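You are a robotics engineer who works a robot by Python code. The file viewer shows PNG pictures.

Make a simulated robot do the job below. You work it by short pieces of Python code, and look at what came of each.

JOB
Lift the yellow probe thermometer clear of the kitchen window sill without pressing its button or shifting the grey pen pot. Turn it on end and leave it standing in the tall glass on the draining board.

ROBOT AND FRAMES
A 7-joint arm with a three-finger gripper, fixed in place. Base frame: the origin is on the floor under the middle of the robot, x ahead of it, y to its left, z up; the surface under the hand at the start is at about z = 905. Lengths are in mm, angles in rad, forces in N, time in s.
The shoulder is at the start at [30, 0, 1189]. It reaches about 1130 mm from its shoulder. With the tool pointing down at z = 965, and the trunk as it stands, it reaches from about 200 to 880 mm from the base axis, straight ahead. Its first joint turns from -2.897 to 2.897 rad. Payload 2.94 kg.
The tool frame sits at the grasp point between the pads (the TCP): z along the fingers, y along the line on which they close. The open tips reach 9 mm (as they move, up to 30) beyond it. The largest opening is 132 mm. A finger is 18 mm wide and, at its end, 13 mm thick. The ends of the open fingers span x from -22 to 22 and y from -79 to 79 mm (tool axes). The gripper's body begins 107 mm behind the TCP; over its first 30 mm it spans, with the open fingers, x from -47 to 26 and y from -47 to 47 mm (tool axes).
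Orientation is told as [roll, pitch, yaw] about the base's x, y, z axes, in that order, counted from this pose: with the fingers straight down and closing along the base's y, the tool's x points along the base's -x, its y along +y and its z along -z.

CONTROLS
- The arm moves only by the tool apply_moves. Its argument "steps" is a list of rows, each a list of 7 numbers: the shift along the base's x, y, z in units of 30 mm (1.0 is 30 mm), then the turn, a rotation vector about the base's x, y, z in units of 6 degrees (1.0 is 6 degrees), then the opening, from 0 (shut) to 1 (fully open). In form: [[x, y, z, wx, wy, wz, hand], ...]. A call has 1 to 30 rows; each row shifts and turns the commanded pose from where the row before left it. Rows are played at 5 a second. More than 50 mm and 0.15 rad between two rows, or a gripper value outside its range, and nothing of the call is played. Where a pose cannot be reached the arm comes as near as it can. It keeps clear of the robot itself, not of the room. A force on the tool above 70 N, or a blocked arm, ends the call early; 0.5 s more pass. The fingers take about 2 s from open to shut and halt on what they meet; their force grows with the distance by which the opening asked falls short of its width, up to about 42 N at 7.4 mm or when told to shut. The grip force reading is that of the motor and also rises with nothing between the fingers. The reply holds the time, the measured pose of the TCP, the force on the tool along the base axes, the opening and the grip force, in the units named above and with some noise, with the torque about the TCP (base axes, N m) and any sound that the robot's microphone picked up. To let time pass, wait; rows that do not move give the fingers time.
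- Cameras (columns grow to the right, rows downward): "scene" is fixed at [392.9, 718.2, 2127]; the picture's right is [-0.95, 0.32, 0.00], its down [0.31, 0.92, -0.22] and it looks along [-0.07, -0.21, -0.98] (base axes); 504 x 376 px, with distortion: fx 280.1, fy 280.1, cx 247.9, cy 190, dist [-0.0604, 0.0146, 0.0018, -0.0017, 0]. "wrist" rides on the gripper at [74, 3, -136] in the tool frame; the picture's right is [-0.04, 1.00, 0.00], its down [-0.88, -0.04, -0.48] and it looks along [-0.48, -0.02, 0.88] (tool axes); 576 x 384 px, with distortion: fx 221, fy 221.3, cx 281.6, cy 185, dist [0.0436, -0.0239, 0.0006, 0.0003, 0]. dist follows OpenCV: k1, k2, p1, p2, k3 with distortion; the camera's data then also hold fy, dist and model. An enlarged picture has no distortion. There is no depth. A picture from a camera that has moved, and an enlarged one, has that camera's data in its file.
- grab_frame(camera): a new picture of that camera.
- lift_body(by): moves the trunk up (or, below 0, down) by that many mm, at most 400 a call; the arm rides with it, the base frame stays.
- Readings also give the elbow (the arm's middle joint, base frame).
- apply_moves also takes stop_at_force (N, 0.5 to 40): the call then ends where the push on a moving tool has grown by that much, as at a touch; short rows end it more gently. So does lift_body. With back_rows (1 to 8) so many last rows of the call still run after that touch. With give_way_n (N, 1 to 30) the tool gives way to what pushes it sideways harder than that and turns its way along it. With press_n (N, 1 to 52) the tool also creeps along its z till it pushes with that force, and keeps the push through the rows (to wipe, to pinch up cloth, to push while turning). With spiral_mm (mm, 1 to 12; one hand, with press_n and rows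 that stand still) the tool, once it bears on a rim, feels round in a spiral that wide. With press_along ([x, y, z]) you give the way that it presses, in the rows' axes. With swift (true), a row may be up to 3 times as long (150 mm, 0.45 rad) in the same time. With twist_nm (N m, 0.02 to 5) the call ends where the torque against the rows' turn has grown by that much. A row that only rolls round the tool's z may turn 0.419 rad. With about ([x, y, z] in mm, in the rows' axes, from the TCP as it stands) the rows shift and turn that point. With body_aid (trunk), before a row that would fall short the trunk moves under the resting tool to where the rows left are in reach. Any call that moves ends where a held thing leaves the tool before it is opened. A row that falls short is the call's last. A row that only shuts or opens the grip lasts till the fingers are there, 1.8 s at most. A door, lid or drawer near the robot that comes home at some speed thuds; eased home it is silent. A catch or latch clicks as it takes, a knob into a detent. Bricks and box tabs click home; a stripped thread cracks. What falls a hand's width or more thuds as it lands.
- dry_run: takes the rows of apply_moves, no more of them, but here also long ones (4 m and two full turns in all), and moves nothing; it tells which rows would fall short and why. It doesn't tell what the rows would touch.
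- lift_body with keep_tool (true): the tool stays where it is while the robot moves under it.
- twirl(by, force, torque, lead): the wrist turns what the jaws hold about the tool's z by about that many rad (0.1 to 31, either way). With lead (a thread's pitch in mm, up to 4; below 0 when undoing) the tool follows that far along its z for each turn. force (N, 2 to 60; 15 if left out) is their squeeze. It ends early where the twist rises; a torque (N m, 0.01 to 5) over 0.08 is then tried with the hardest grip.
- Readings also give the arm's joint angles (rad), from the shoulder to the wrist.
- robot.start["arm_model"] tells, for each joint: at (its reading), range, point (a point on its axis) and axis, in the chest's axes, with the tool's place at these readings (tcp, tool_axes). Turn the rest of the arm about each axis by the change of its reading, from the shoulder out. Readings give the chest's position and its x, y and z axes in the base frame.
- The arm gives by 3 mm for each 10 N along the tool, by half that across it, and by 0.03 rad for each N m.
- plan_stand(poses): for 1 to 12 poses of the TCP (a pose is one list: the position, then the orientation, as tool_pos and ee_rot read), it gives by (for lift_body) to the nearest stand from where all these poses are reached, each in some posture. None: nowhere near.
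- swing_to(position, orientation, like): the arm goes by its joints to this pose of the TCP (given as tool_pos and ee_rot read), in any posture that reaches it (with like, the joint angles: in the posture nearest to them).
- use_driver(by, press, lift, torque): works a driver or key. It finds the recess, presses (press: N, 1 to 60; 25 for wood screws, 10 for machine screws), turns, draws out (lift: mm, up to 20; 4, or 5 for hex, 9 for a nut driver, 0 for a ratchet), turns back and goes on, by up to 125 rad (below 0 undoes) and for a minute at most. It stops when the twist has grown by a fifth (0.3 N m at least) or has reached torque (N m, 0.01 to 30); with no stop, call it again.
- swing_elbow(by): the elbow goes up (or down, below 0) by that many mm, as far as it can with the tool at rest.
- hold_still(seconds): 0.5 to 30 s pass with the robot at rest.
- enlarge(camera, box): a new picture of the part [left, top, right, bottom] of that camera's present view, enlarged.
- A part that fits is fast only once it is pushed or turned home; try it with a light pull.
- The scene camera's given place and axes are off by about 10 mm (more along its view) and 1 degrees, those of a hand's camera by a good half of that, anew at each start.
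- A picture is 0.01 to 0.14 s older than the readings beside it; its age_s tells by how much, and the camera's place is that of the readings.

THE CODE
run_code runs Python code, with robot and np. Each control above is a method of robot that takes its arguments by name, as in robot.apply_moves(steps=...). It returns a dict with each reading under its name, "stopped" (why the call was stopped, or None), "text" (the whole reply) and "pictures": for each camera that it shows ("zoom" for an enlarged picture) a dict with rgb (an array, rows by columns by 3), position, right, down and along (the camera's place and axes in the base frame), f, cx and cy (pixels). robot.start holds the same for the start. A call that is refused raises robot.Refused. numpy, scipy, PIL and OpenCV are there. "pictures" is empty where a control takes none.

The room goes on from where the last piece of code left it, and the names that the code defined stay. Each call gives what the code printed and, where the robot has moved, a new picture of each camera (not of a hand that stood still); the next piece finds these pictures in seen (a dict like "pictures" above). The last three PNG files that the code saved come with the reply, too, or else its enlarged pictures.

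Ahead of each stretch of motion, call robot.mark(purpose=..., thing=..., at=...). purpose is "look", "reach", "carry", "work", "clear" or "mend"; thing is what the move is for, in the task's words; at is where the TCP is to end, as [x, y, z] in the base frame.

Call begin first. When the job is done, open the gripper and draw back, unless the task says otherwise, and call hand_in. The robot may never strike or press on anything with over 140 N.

Request:
begin()

```text
The code runs in /workdir/runs/start0.
clock: 0.0
tool_pos: [188.2, 497.0, 1298.5]
ee_rot: [-0.001, 0.003, 0.0]
force: [-0.3, 0.2, 0.1]
wrist_torque: [-0.01, 0.01, 0.02]
width: 132.2
finger_force: 0.0
joint angles: [-1.264, -0.009, 0.305, 1.484, 0.0, 1.358, 1.264]
elbow: [62.0, 98.1, 1614.7]
trunk travel left (down, up): [-253.0, 287.0]
chest position: [1.8, 4.1, 1188.7]
chest axes: [[1.0, 0.0004, -0.0015], [-0.0004, 1.0, -0.004], [0.0015, 0.004, 1.0]]
at 0 s; pictures: scene, wrist
```

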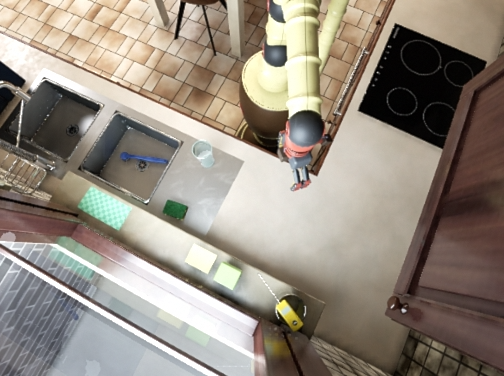

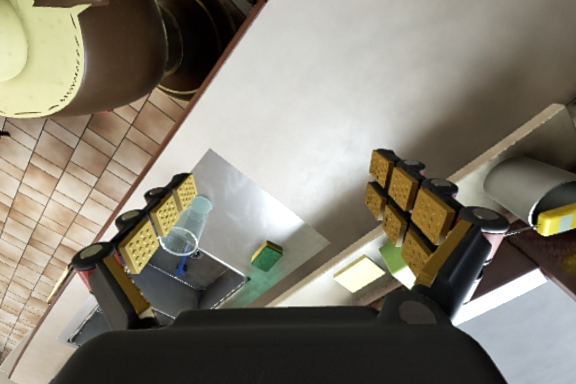

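```python
from PIL import Image
import cv2
print(robot.start.keys())
for c in ['scene','wrist']:
    p=robot.start['pictures'][c]; print(c,{k:v for k,v in p.items() if k!='rgb'})
print(robot.start['arm_model'])
z1=robot.enlarge(camera='scene',box=[245,260,335,350])
z2=robot.enlarge(camera='scene',box=[165,120,245,200])
z3=robot.enlarge(camera='wrist',box=[456,140,576,260])
print({k:v for k,v in z1['pictures']['zoom'].items() if k!='rgb'}, z1['pictures']['zoom']['rgb'].shape)
```

```text
dict_keys(['stopped', 'text', 'clock', 'tool_pos', 'ee_rot', 'force', 'wrist_torque', 'width', 'finger_force', 'joint angles', 'elbow', 'trunk travel left (down, up)', 'chest position', 'chest axes', 'pictures', 'arm_model'])
scene {'position': array([ 392.9,  718.2, 2127. ]), 'right': array([-0.9464,  0.3229,  0.    ]), 'down': array([ 0.3149,  0.923 , -0.2213]), 'along': array([-0.0715, -0.2094, -0.9752]), 'f': 280.1, 'cx': 247.9, 'cy': 190.0, 'fy': 280.1, 'dist': array([-0.0604,  0.0146,  0.0018, -0.0017,  0.    ]), 'model': 'radial', 'age_s': 0.1}
wrist {'position': array([ 114.7,  501. , 1435.2]), 'right': array([ 0.0435,  0.9991, -0.0017]), 'down': array([ 0.8793, -0.0375,  0.4748]), 'along': array([ 0.4743, -0.0221, -0.8801]), 'f': 221.0, 'cx': 281.6, 'cy': 185.0, 'fy': 221.3, 'dist': array([ 0.0436, -0.0239,  0.0006,  0.0003,  0.    ]), 'model': 'radial', 'age_s': 0.129}
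{'at': [-1.26449, -0.00908, 0.30578, 1.48423, 0.00035, 1.35769, 1.26397], 'range': [[-2.86234, 2.86234], [-1.46608, 2.05949], [-0.45379, 1.65806], [0.03491, 2.56563], [-2.86234, 2.86234], [-2.00713, 2.00713], [-3.00197, 3.00197]], 'point': [[28.5, -4.1, -176.9], [28.2, -4.8, 1.1], [27.3, -7.6, 224.7], [58.7, 91.8, 426.8], [100.2, 223.2, 440.5], [183.1, 485.1, 383.2], [183.3, 485.6, 313.2]], 'axis': [[0.0015, 0.004, -1.0], [-0.9534, 0.3016, -0.0002], [-0.9534, 0.3016, -0.0002], [-0.9534, 0.3016, -0.0002], [0.2952, 0.9333, -0.2043], [-0.9534, 0.3016, 0.0002], [0.002, 0.007, -1.0]], 'slides': [False, False, False, False, False, False, False], 'tcp': [183.7, 487.0, 115.2], 'tool_axes': [[-1.0, -0.0004, -0.002], [-0.0004, 1.0, 0.007], [0.002, 0.007, -1.0]]}
{'position': array([ 392.9,  718.2, 2127. ]), 'right': array([-0.9464,  0.3229,  0.    ]), 'down': array([ 0.3149,  0.923 , -0.2213]), 'along': array([-0.0715, -0.2094, -0.9752]), 'f': 1129.3, 'cx': 77.6, 'cy': -282.9, 'age_s': 0.1} (376, 504, 3)
at 0 s; pictures: 002_zoom.png, 003_zoom.png, 004_zoom.png
```

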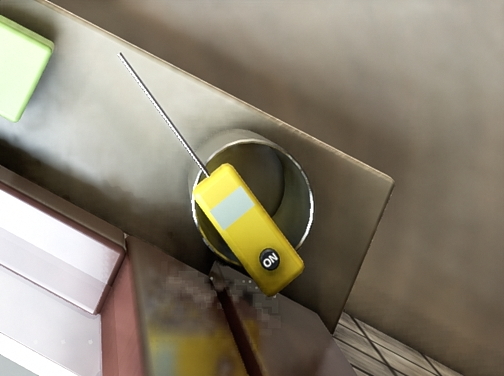

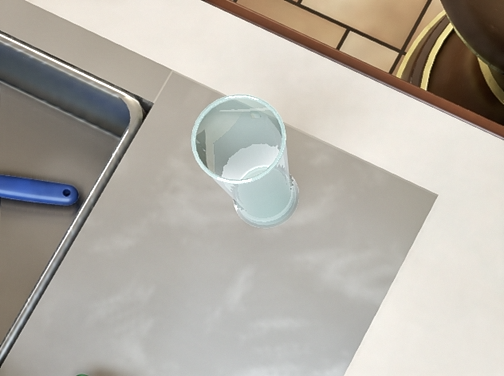

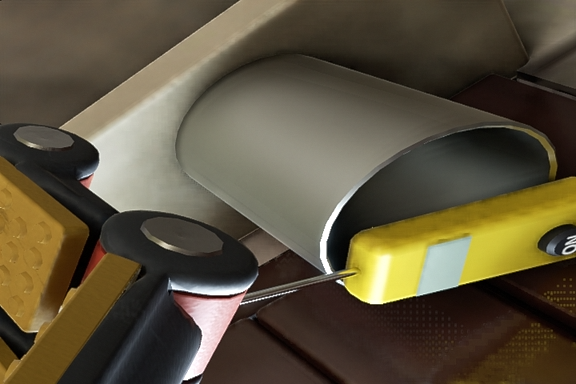

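```python
Z1=z1['pictures']['zoom'];Z2=z2['pictures']['zoom'];Z3=z3['pictures']['zoom']
S0=robot.start['pictures']['scene'];W0=robot.start['pictures']['wrist']
def ray(p,u,v):
    if 'dist' in p and p.get('dist') is not None:
        K=np.array([[p['f'],0,p['cx']],[0,p.get('fy',p['f']),p['cy']],[0,0,1]])
        x,y=cv2.undistortPoints(np.array([[[u,v]]],float),K,np.array(p['dist']))[0,0]
    else:
        x=(u-p['cx'])/p['f'];y=(v-p['cy'])/p['f']
    d=x*np.array(p['right'])+y*np.array(p['down'])+np.array(p['along'])
    return np.array(p['position'],float),d/np.linalg.norm(d)
def proj(p,P):
    P=np.atleast_2d(np.array(P,float))-p['position']
    c=np.stack([P@p['right'],P@p['down'],P@p['along']],1)
    if 'dist' in p and p.get('dist') is not None:
        K=np.array([[p['f'],0,p['cx']],[0,p.get('fy',p['f']),p['cy']],[0,0,1]])
        return cv2.projectPoints(c,np.zeros(3),np.zeros(3),K,np.array(p['dist']))[0][:,0]
    return np.stack([c[:,0]/c[:,2]*p['f']+p['cx'],c[:,1]/c[:,2]*p['f']+p['cy']],1)
def atz(p,u,v,z):
    o,d=ray(p,u,v);return o+d*(z-o[2])/d[2]
def tri(*obs):
    A=np.zeros((3,3));b=np.zeros(3);rs=[ray(*o) for o in obs]
    for o,d in rs:
        M=np.eye(3)-np.outer(d,d);A+=M;b+=M@o
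    P=np.linalg.solve(A,b)
    return P,[round(float(np.linalg.norm(np.cross(P-o,d))),1) for o,d in rs]
np.set_printoptions(precision=3,suppress=True)
print('button',tri((Z1,269,260),(Z3,570,243)))
print('disp corners',tri((Z1,241,187),(Z3,430,245)),tri((Z1,256,204),(Z3,471,236)),tri((Z1,211,210),(Z3,416,295)),tri((Z1,225,228),(Z3,459,285)))
print('root',tri((Z1,208,175),(Z3,353,272)))
print('sill corner',tri((Z1,394,180),(W0,555,104)))
print('board corner',tri((Z2,438,195),(W0,210,148)))
print('glass top',tri((Z2,239,138),(W0,179,241)))
z4=robot.enlarge(camera='wrist',box=[140,180,240,280]);Z4=z4['pictures']['zoom']
z5=robot.enlarge(camera='scene',box=[180,200,420,376]);Z5=z5['pictures']['zoom']
z6=robot.enlarge(camera='wrist',box=[336,80,576,384]);Z6=z6['pictures']['zoom']
```

```text
button (array([ 326.443,  971.195, 1168.423]), [5.7, 5.7])
disp corners (array([ 328.197,  914.325, 1163.921]), [6.2, 6.2]) (array([ 322.203,  929.413, 1165.12 ]), [7.0, 7.0]) (array([ 357.129,  921.866, 1165.65 ]), [6.6, 6.6]) (array([ 351.179,  938.011, 1166.311]), [6.4, 6.4])
root (array([ 349.905,  898.362, 1155.542]), [6.8, 6.8])
sill corner (array([ 187.323,  982.24 , 1024.083]), [9.8, 9.8])
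board corner (array([277.062, 329.781, 938.988]), [3.5, 3.5])
glass top (array([ 434.367,  271.285, 1074.48 ]), [2.7, 2.7])
at 0 s; pictures: 005_zoom.png, 006_zoom.png, 007_zoom.png
```

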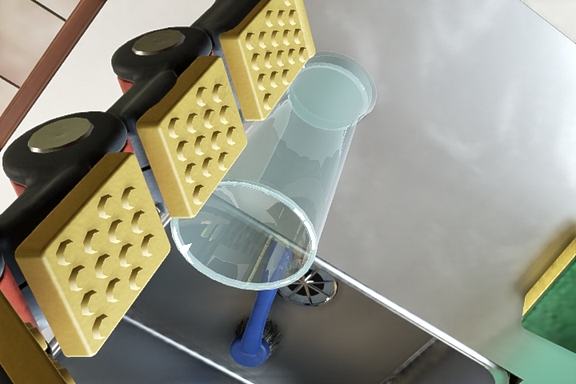

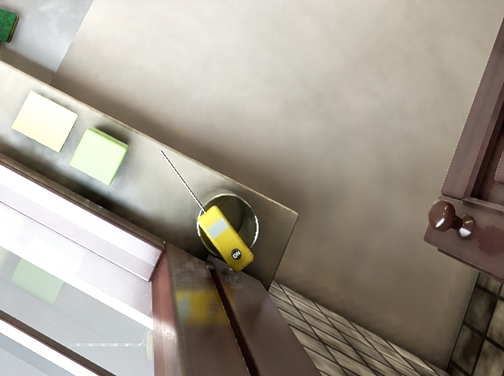

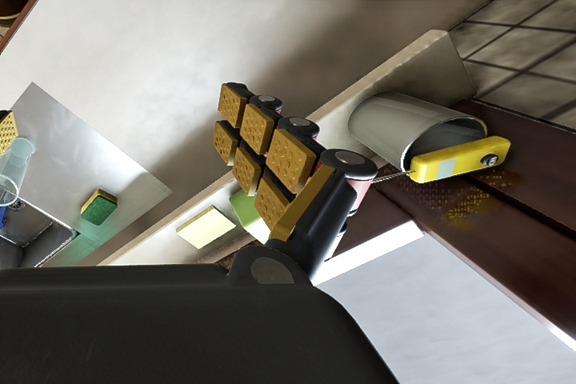

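```python
def save(p,name,scale=2):
    im=p['rgb'] if isinstance(p,dict) else p
    Image.fromarray(np.asarray(im,np.uint8)).resize((im.shape[1]*scale,im.shape[0]*scale),Image.LANCZOS).save(name)
save(S0,'s0.png',3)
save(W0,'w0.png',2)
z7=robot.enlarge(camera='scene',box=[255,120,345,200]);Z7=z7['pictures']['zoom'];save(Z7,'z7.png',2)
for n,(p,u,v,z) in dict(sillc=(Z1,394,180,1020),sille=(Z1,42,0,1020),sillback=(Z1,334,334,1020),sillb2=(Z1,125,234,1020),sillb3=(Z1,0,166,1020),tip=(Z1,121,54,1155),root=(Z1,208,175,1155),
   c1=(Z1,228,162,1163),c2=(Z1,192,189,1163),c3=(Z1,270,298,1163),c4=(Z1,306,267,1163),
   cnt1=(S0,310,176,905),cnt2=(S0,0,33,905),cnt3=(S0,393,0,905),glassb=(Z2,266,196,908),board=(Z2,438,195,906),board2=(Z2,172,70,906),wall1=(Z5,272,281,905),wall2=(Z5,440,374,905)).items():
    print(n,atz(p,u,v,z))
print(atz(W0,210,148,906),atz(Z4,328,92,908))
print(proj(Z7,robot.start['tool_pos']))
```

```text
sillc [ 177.319  987.605 1020.   ]
sille [ 432.877  730.703 1020.   ]
sillback [ 277.408 1089.982 1020.   ]
sillb2 [ 426.745  951.248 1020.   ]
sillb3 [ 516.5    859.086 1020.   ]
tip [ 379.898  791.355 1155.   ]
root [ 344.436  902.697 1155.   ]
c1 [ 326.222  897.165 1163.   ]
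c2 [ 360.59   906.909 1163.   ]
c3 [ 330.266 1001.809 1163.   ]
c4 [ 295.364  990.009 1163.   ]
cnt1 [ 15.056 485.101 905.   ]
cnt2 [1293.799 -812.177  905.   ]
cnt3 [-815.879 -312.585  905.   ]
glassb [433.986 270.092 908.   ]
board [274.19  322.812 906.   ]
board2 [484.402 112.065 906.   ]
wall1 [ 251.797 1113.069  905.   ]
wall2 [   8.147 1368.396  905.   ]
[288.    314.403 906.   ] [449.626 257.512 908.   ]
[[189.993 202.031]]
at 0 s; pictures: s0.png, w0.png, z7.png
```

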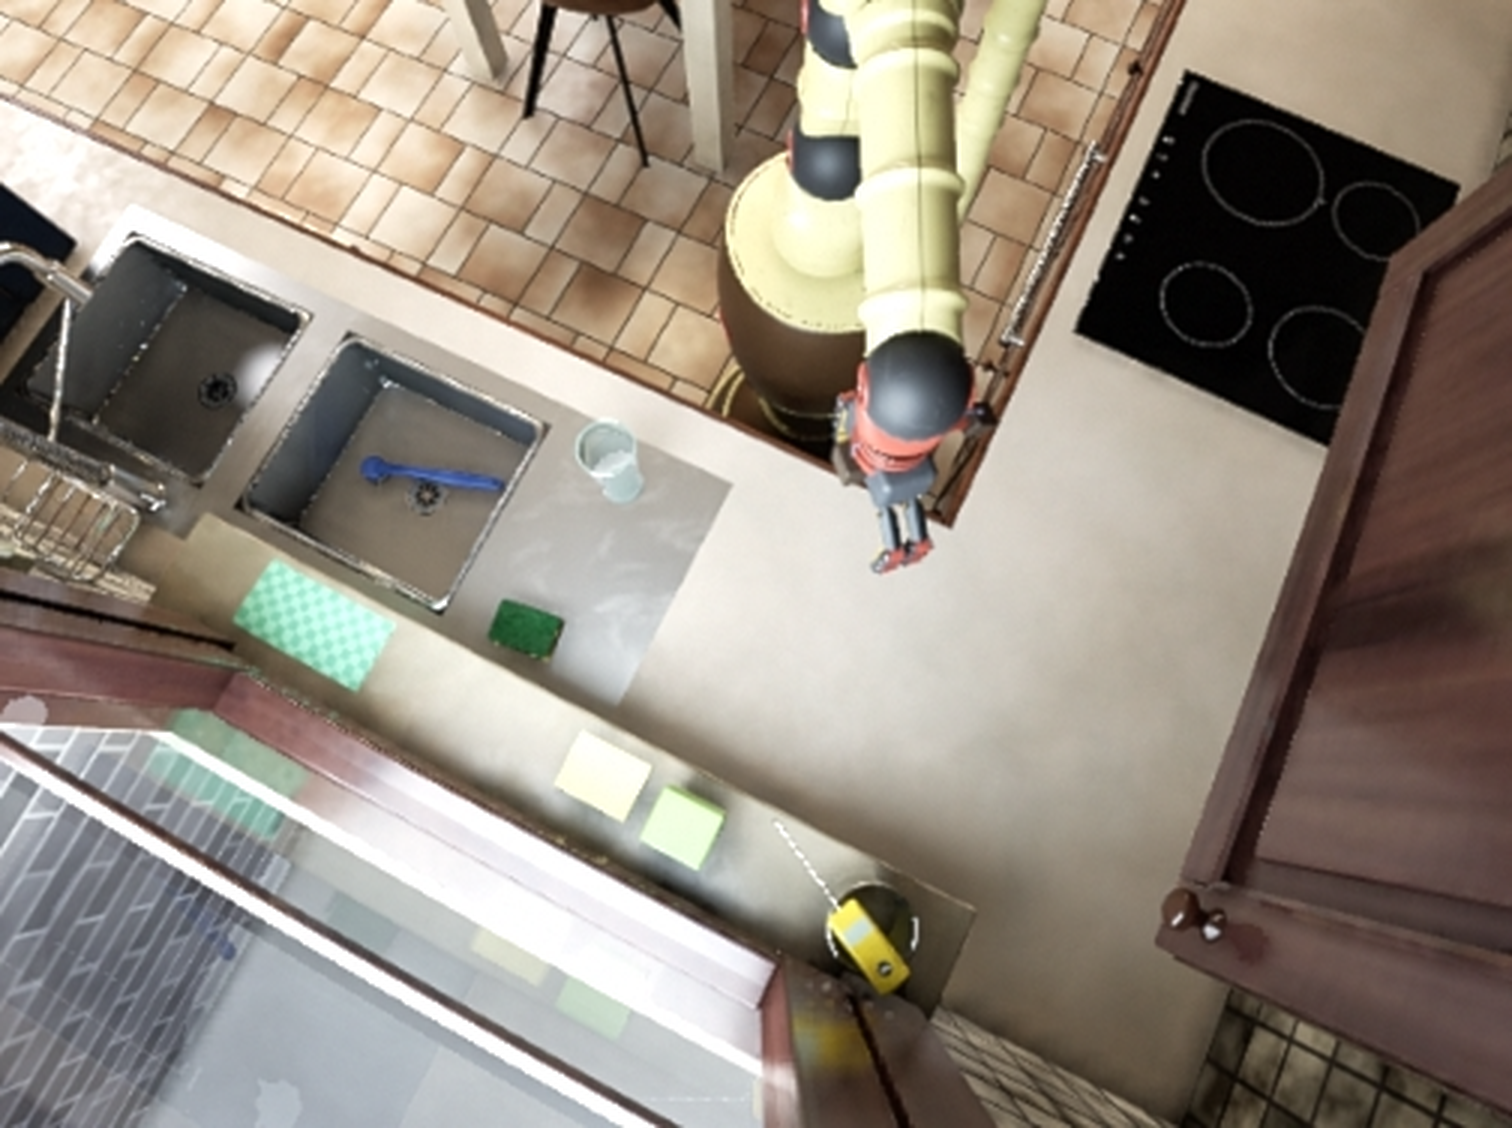

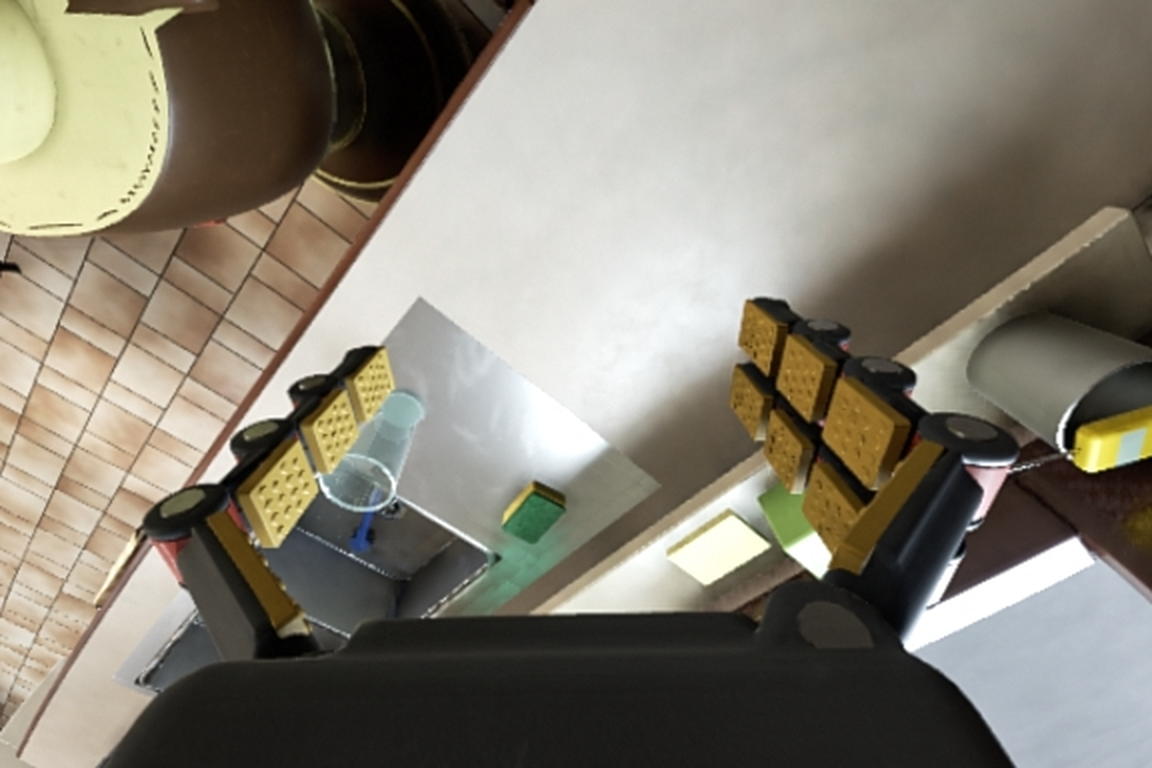

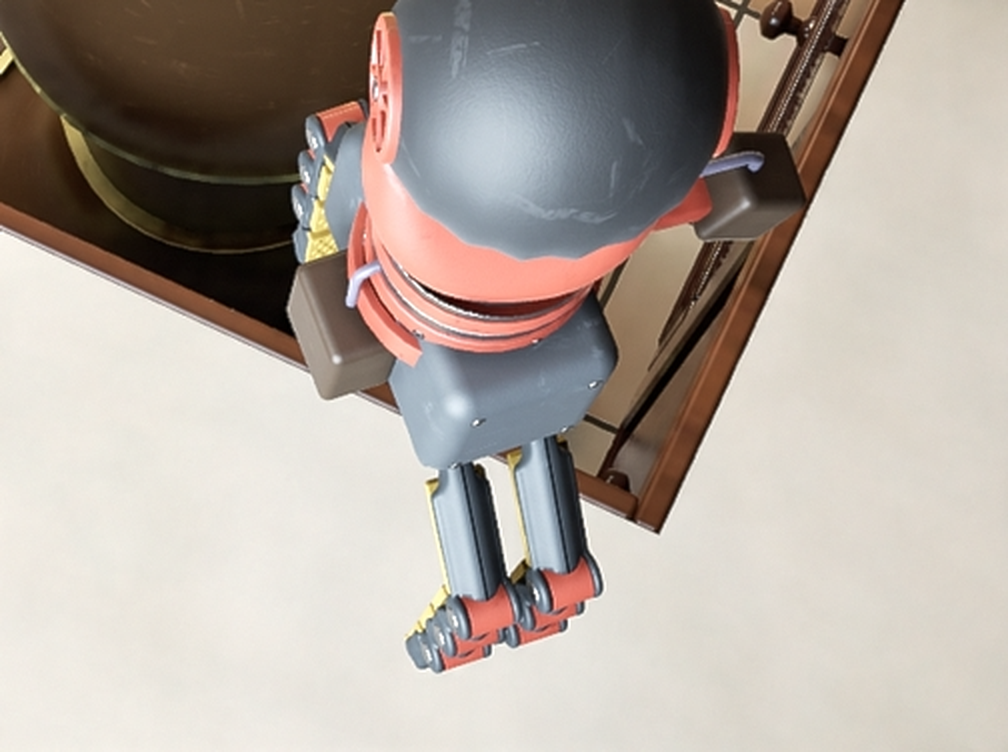

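```python
from scipy.spatial.transform import Rotation as Rot, Slerp
R0=np.diag([-1.,1,-1])
def e2R(e): return Rot.from_euler('xyz',e).as_matrix()@R0
def R2e(R): return Rot.from_matrix(R@R0).as_euler('xyz')
def Rg(head,th):
    # head: direction (deg) from probe tip to the body's far end; th: lean (deg); camera on the probe's side
    h=np.array([np.cos(np.radians(head)),np.sin(np.radians(head)),0]);t=np.radians(th)
    z=h*np.sin(t)+np.array([0,0,-1])*np.cos(t); x=-h*np.cos(t)+np.array([0,0,-1])*np.sin(t)
    return np.stack([x,np.cross(z,x),z],1)
for th in [0,20,28,32,35,38,42]:
    R=Rg(108,th);tip=np.array([331,940,1153]);P=tip-27*R[:,2]
    r=robot.plan_stand(poses=[list(P)+list(R2e(R))]);print(th,P,r['text'][:200])
WZ0={}
for n,b in dict(board=[180,128,240,168],sill=[516,84,576,144],notes=[320,230,410,300],sponge=[240,225,336,289],pot=[480,145,576,245]).items():
    WZ0[n]=robot.enlarge(camera='wrist',box=b)['pictures']['zoom']
SZ0={}
for n,b in dict(notes=[175,235,255,295],sponge=[150,190,230,250],pot=[250,268,334,336],glass=[165,125,245,185]).items():
    SZ0[n]=robot.enlarge(camera='scene',box=b)['pictures']['zoom']
save(np.vstack([WZ0['notes']['rgb'],WZ0['sponge']['rgb']]),'a.png',2)
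save(np.vstack([SZ0['notes']['rgb'],SZ0['sponge']['rgb']]),'b.png',2)
save(SZ0['pot'],'c.png',3)
```

```text
0 [ 331.  940. 1180.] by: None
20 [ 333.854  931.217 1178.372] by: None
28 [ 334.917  927.945 1176.84 ] by: None
32 [ 335.421  926.392 1175.897] by: None
35 [ 335.786  925.271 1175.117] by: None
38 [ 336.137  924.191 1174.276] by: None
42 [ 336.583  922.818 1173.065] by: None
at 0 s; pictures: scene, wrist, a.png, b.png, c.png
```

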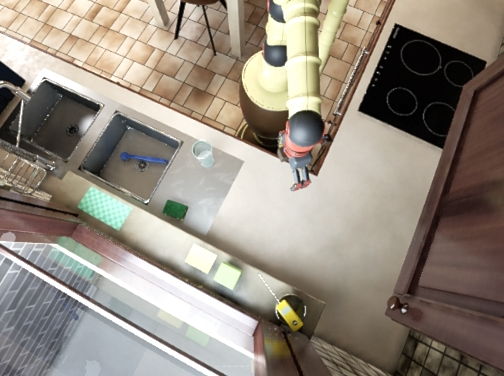

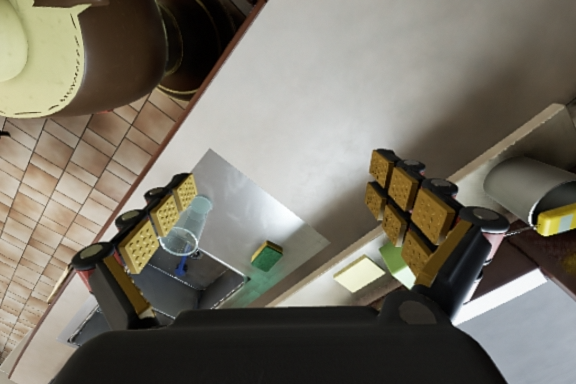

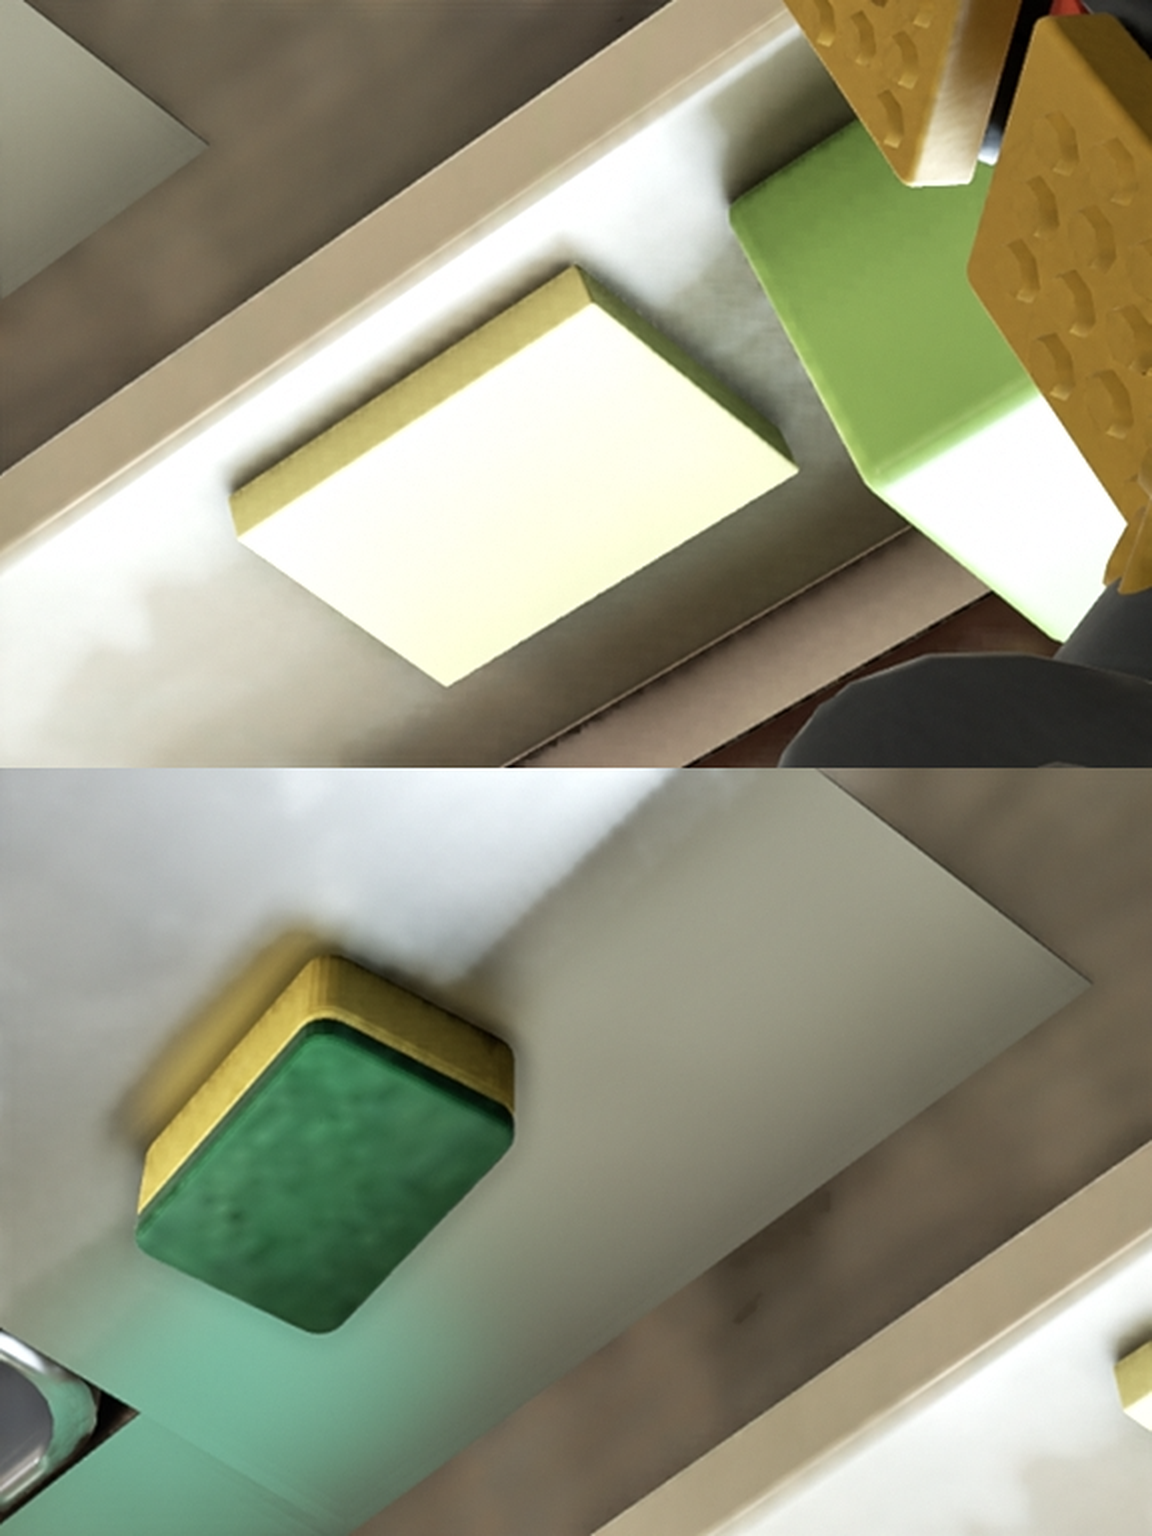

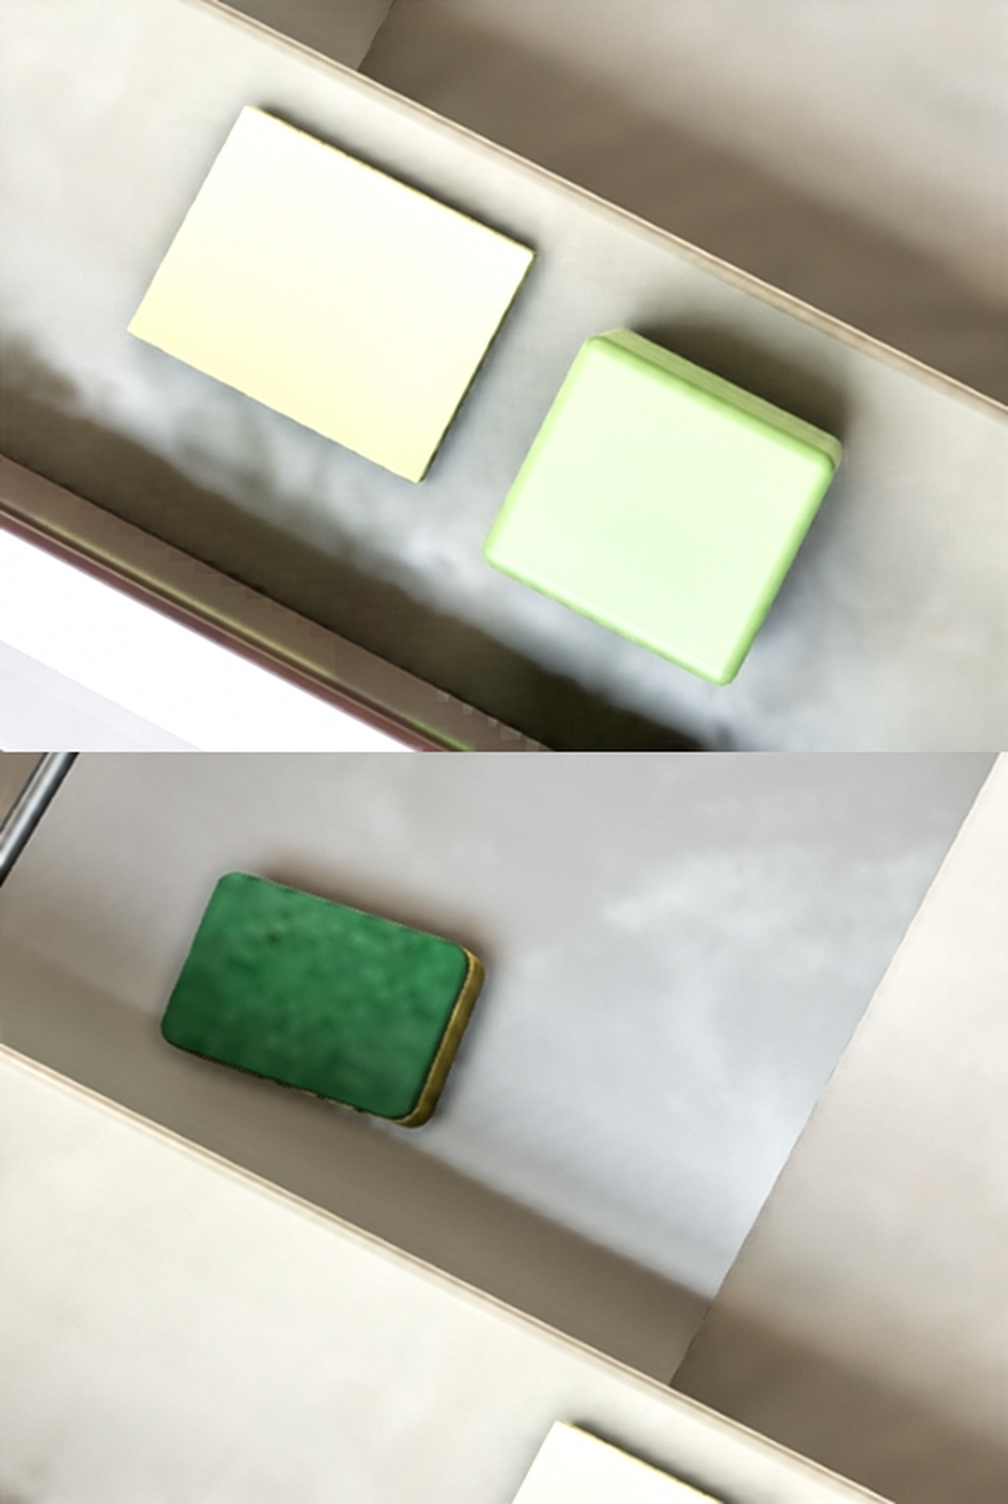

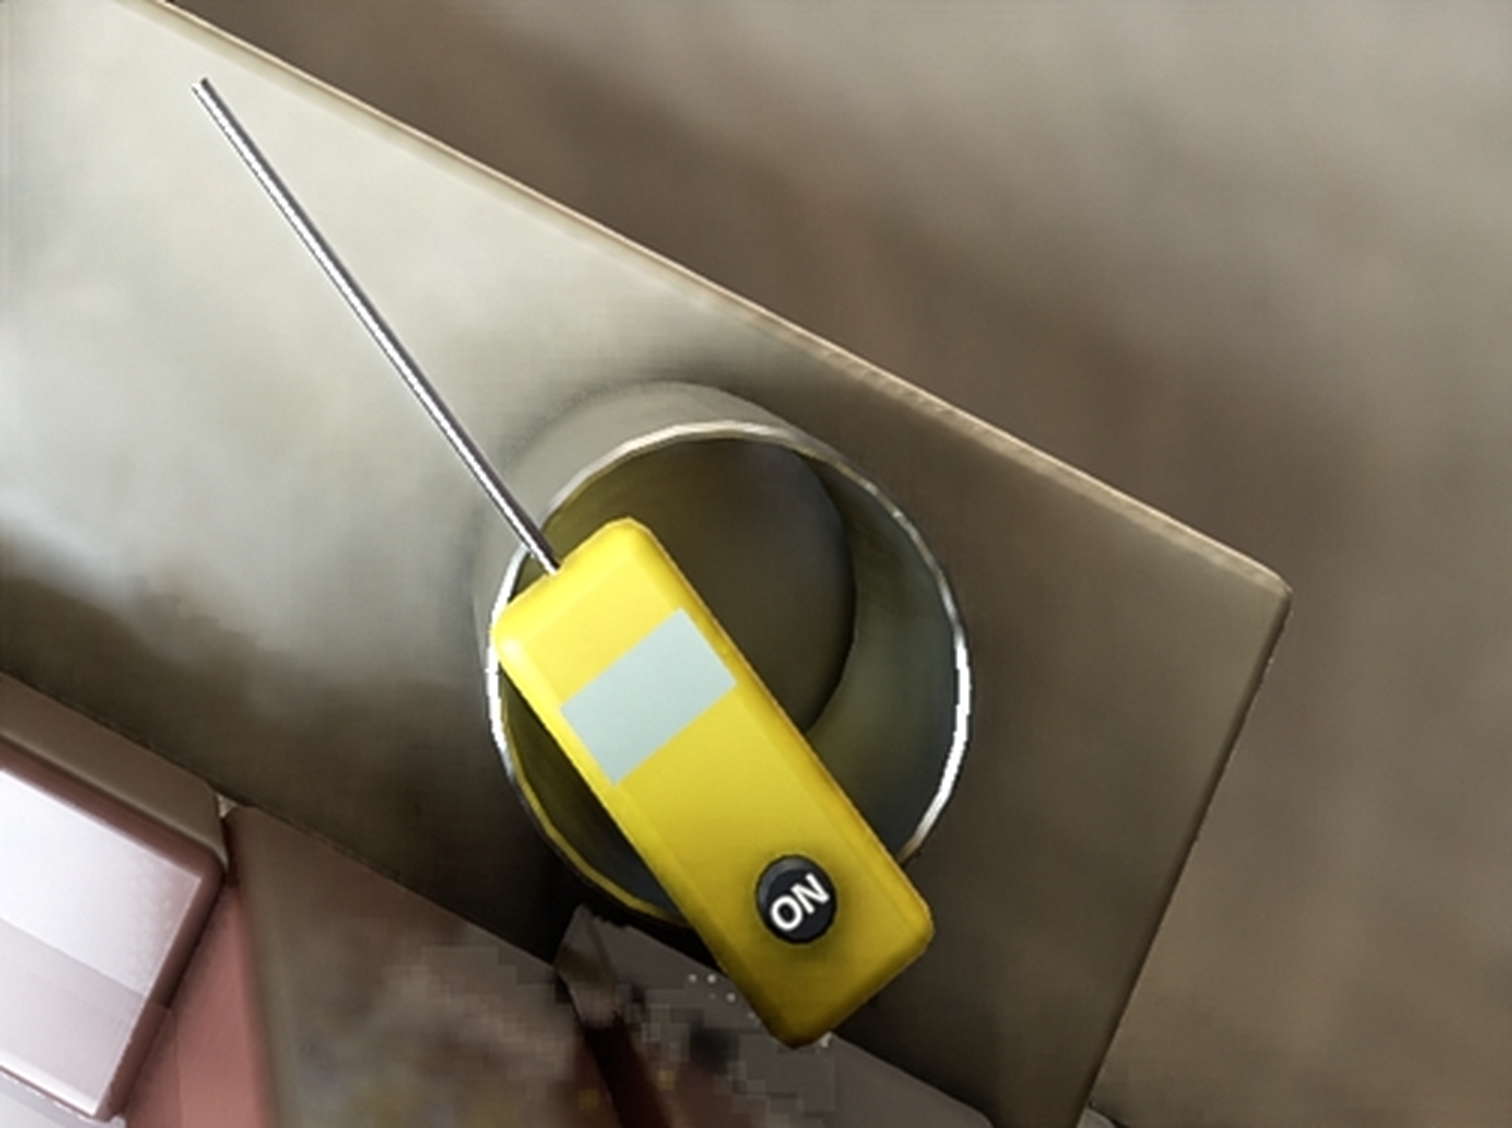

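```python
h=np.array([-0.309,0.951,0])
for s in [10,25,40,60]:
  out=[]
  for th in [35,40,45,50,55,60,70,80,90]:
    R=Rg(108,th);tip=np.array([343,902,1153])+s*h;P=tip-27*R[:,2]
    r=robot.plan_stand(poses=[list(P)+list(R2e(R))]);out.append((th,r.get('by')))
  print(s,out)
print(r)
save(WZ0['pot'],'a.png',3)
save(np.vstack([WZ0['board']['rgb'],WZ0['sill']['rgb']]),'b.png',2)
save(SZ0['glass'],'c.png',3)
```

```text
solution.py:74: UserWarning: Gimbal lock detected. Setting third angle to zero since it is not possible to uniquely determine all angles.
10 [(35, None), (40, 200.0), (45, 100.0), (50, 100.0), (55, 100.0), (60, 100.0), (70, 0.0), (80, 0.0), (90, 0.0)]
25 [(35, None), (40, None), (45, 100.0), (50, 100.0), (55, 100.0), (60, 100.0), (70, 0.0), (80, 0.0), (90, 0.0)]
40 [(35, None), (40, None), (45, None), (50, 100.0), (55, 100.0), (60, 100.0), (70, 0.0), (80, 0.0), (90, 0.0)]
60 [(35, None), (40, None), (45, None), (50, None), (55, 100.0), (60, 100.0), (70, 0.0), (80, 0.0), (90, 0.0)]
{'stopped': None, 'text': 'by: 0.0', 'by': 0.0, 'pictures': {}}
at 0 s; pictures: scene, wrist, a.png, b.png, c.png
```

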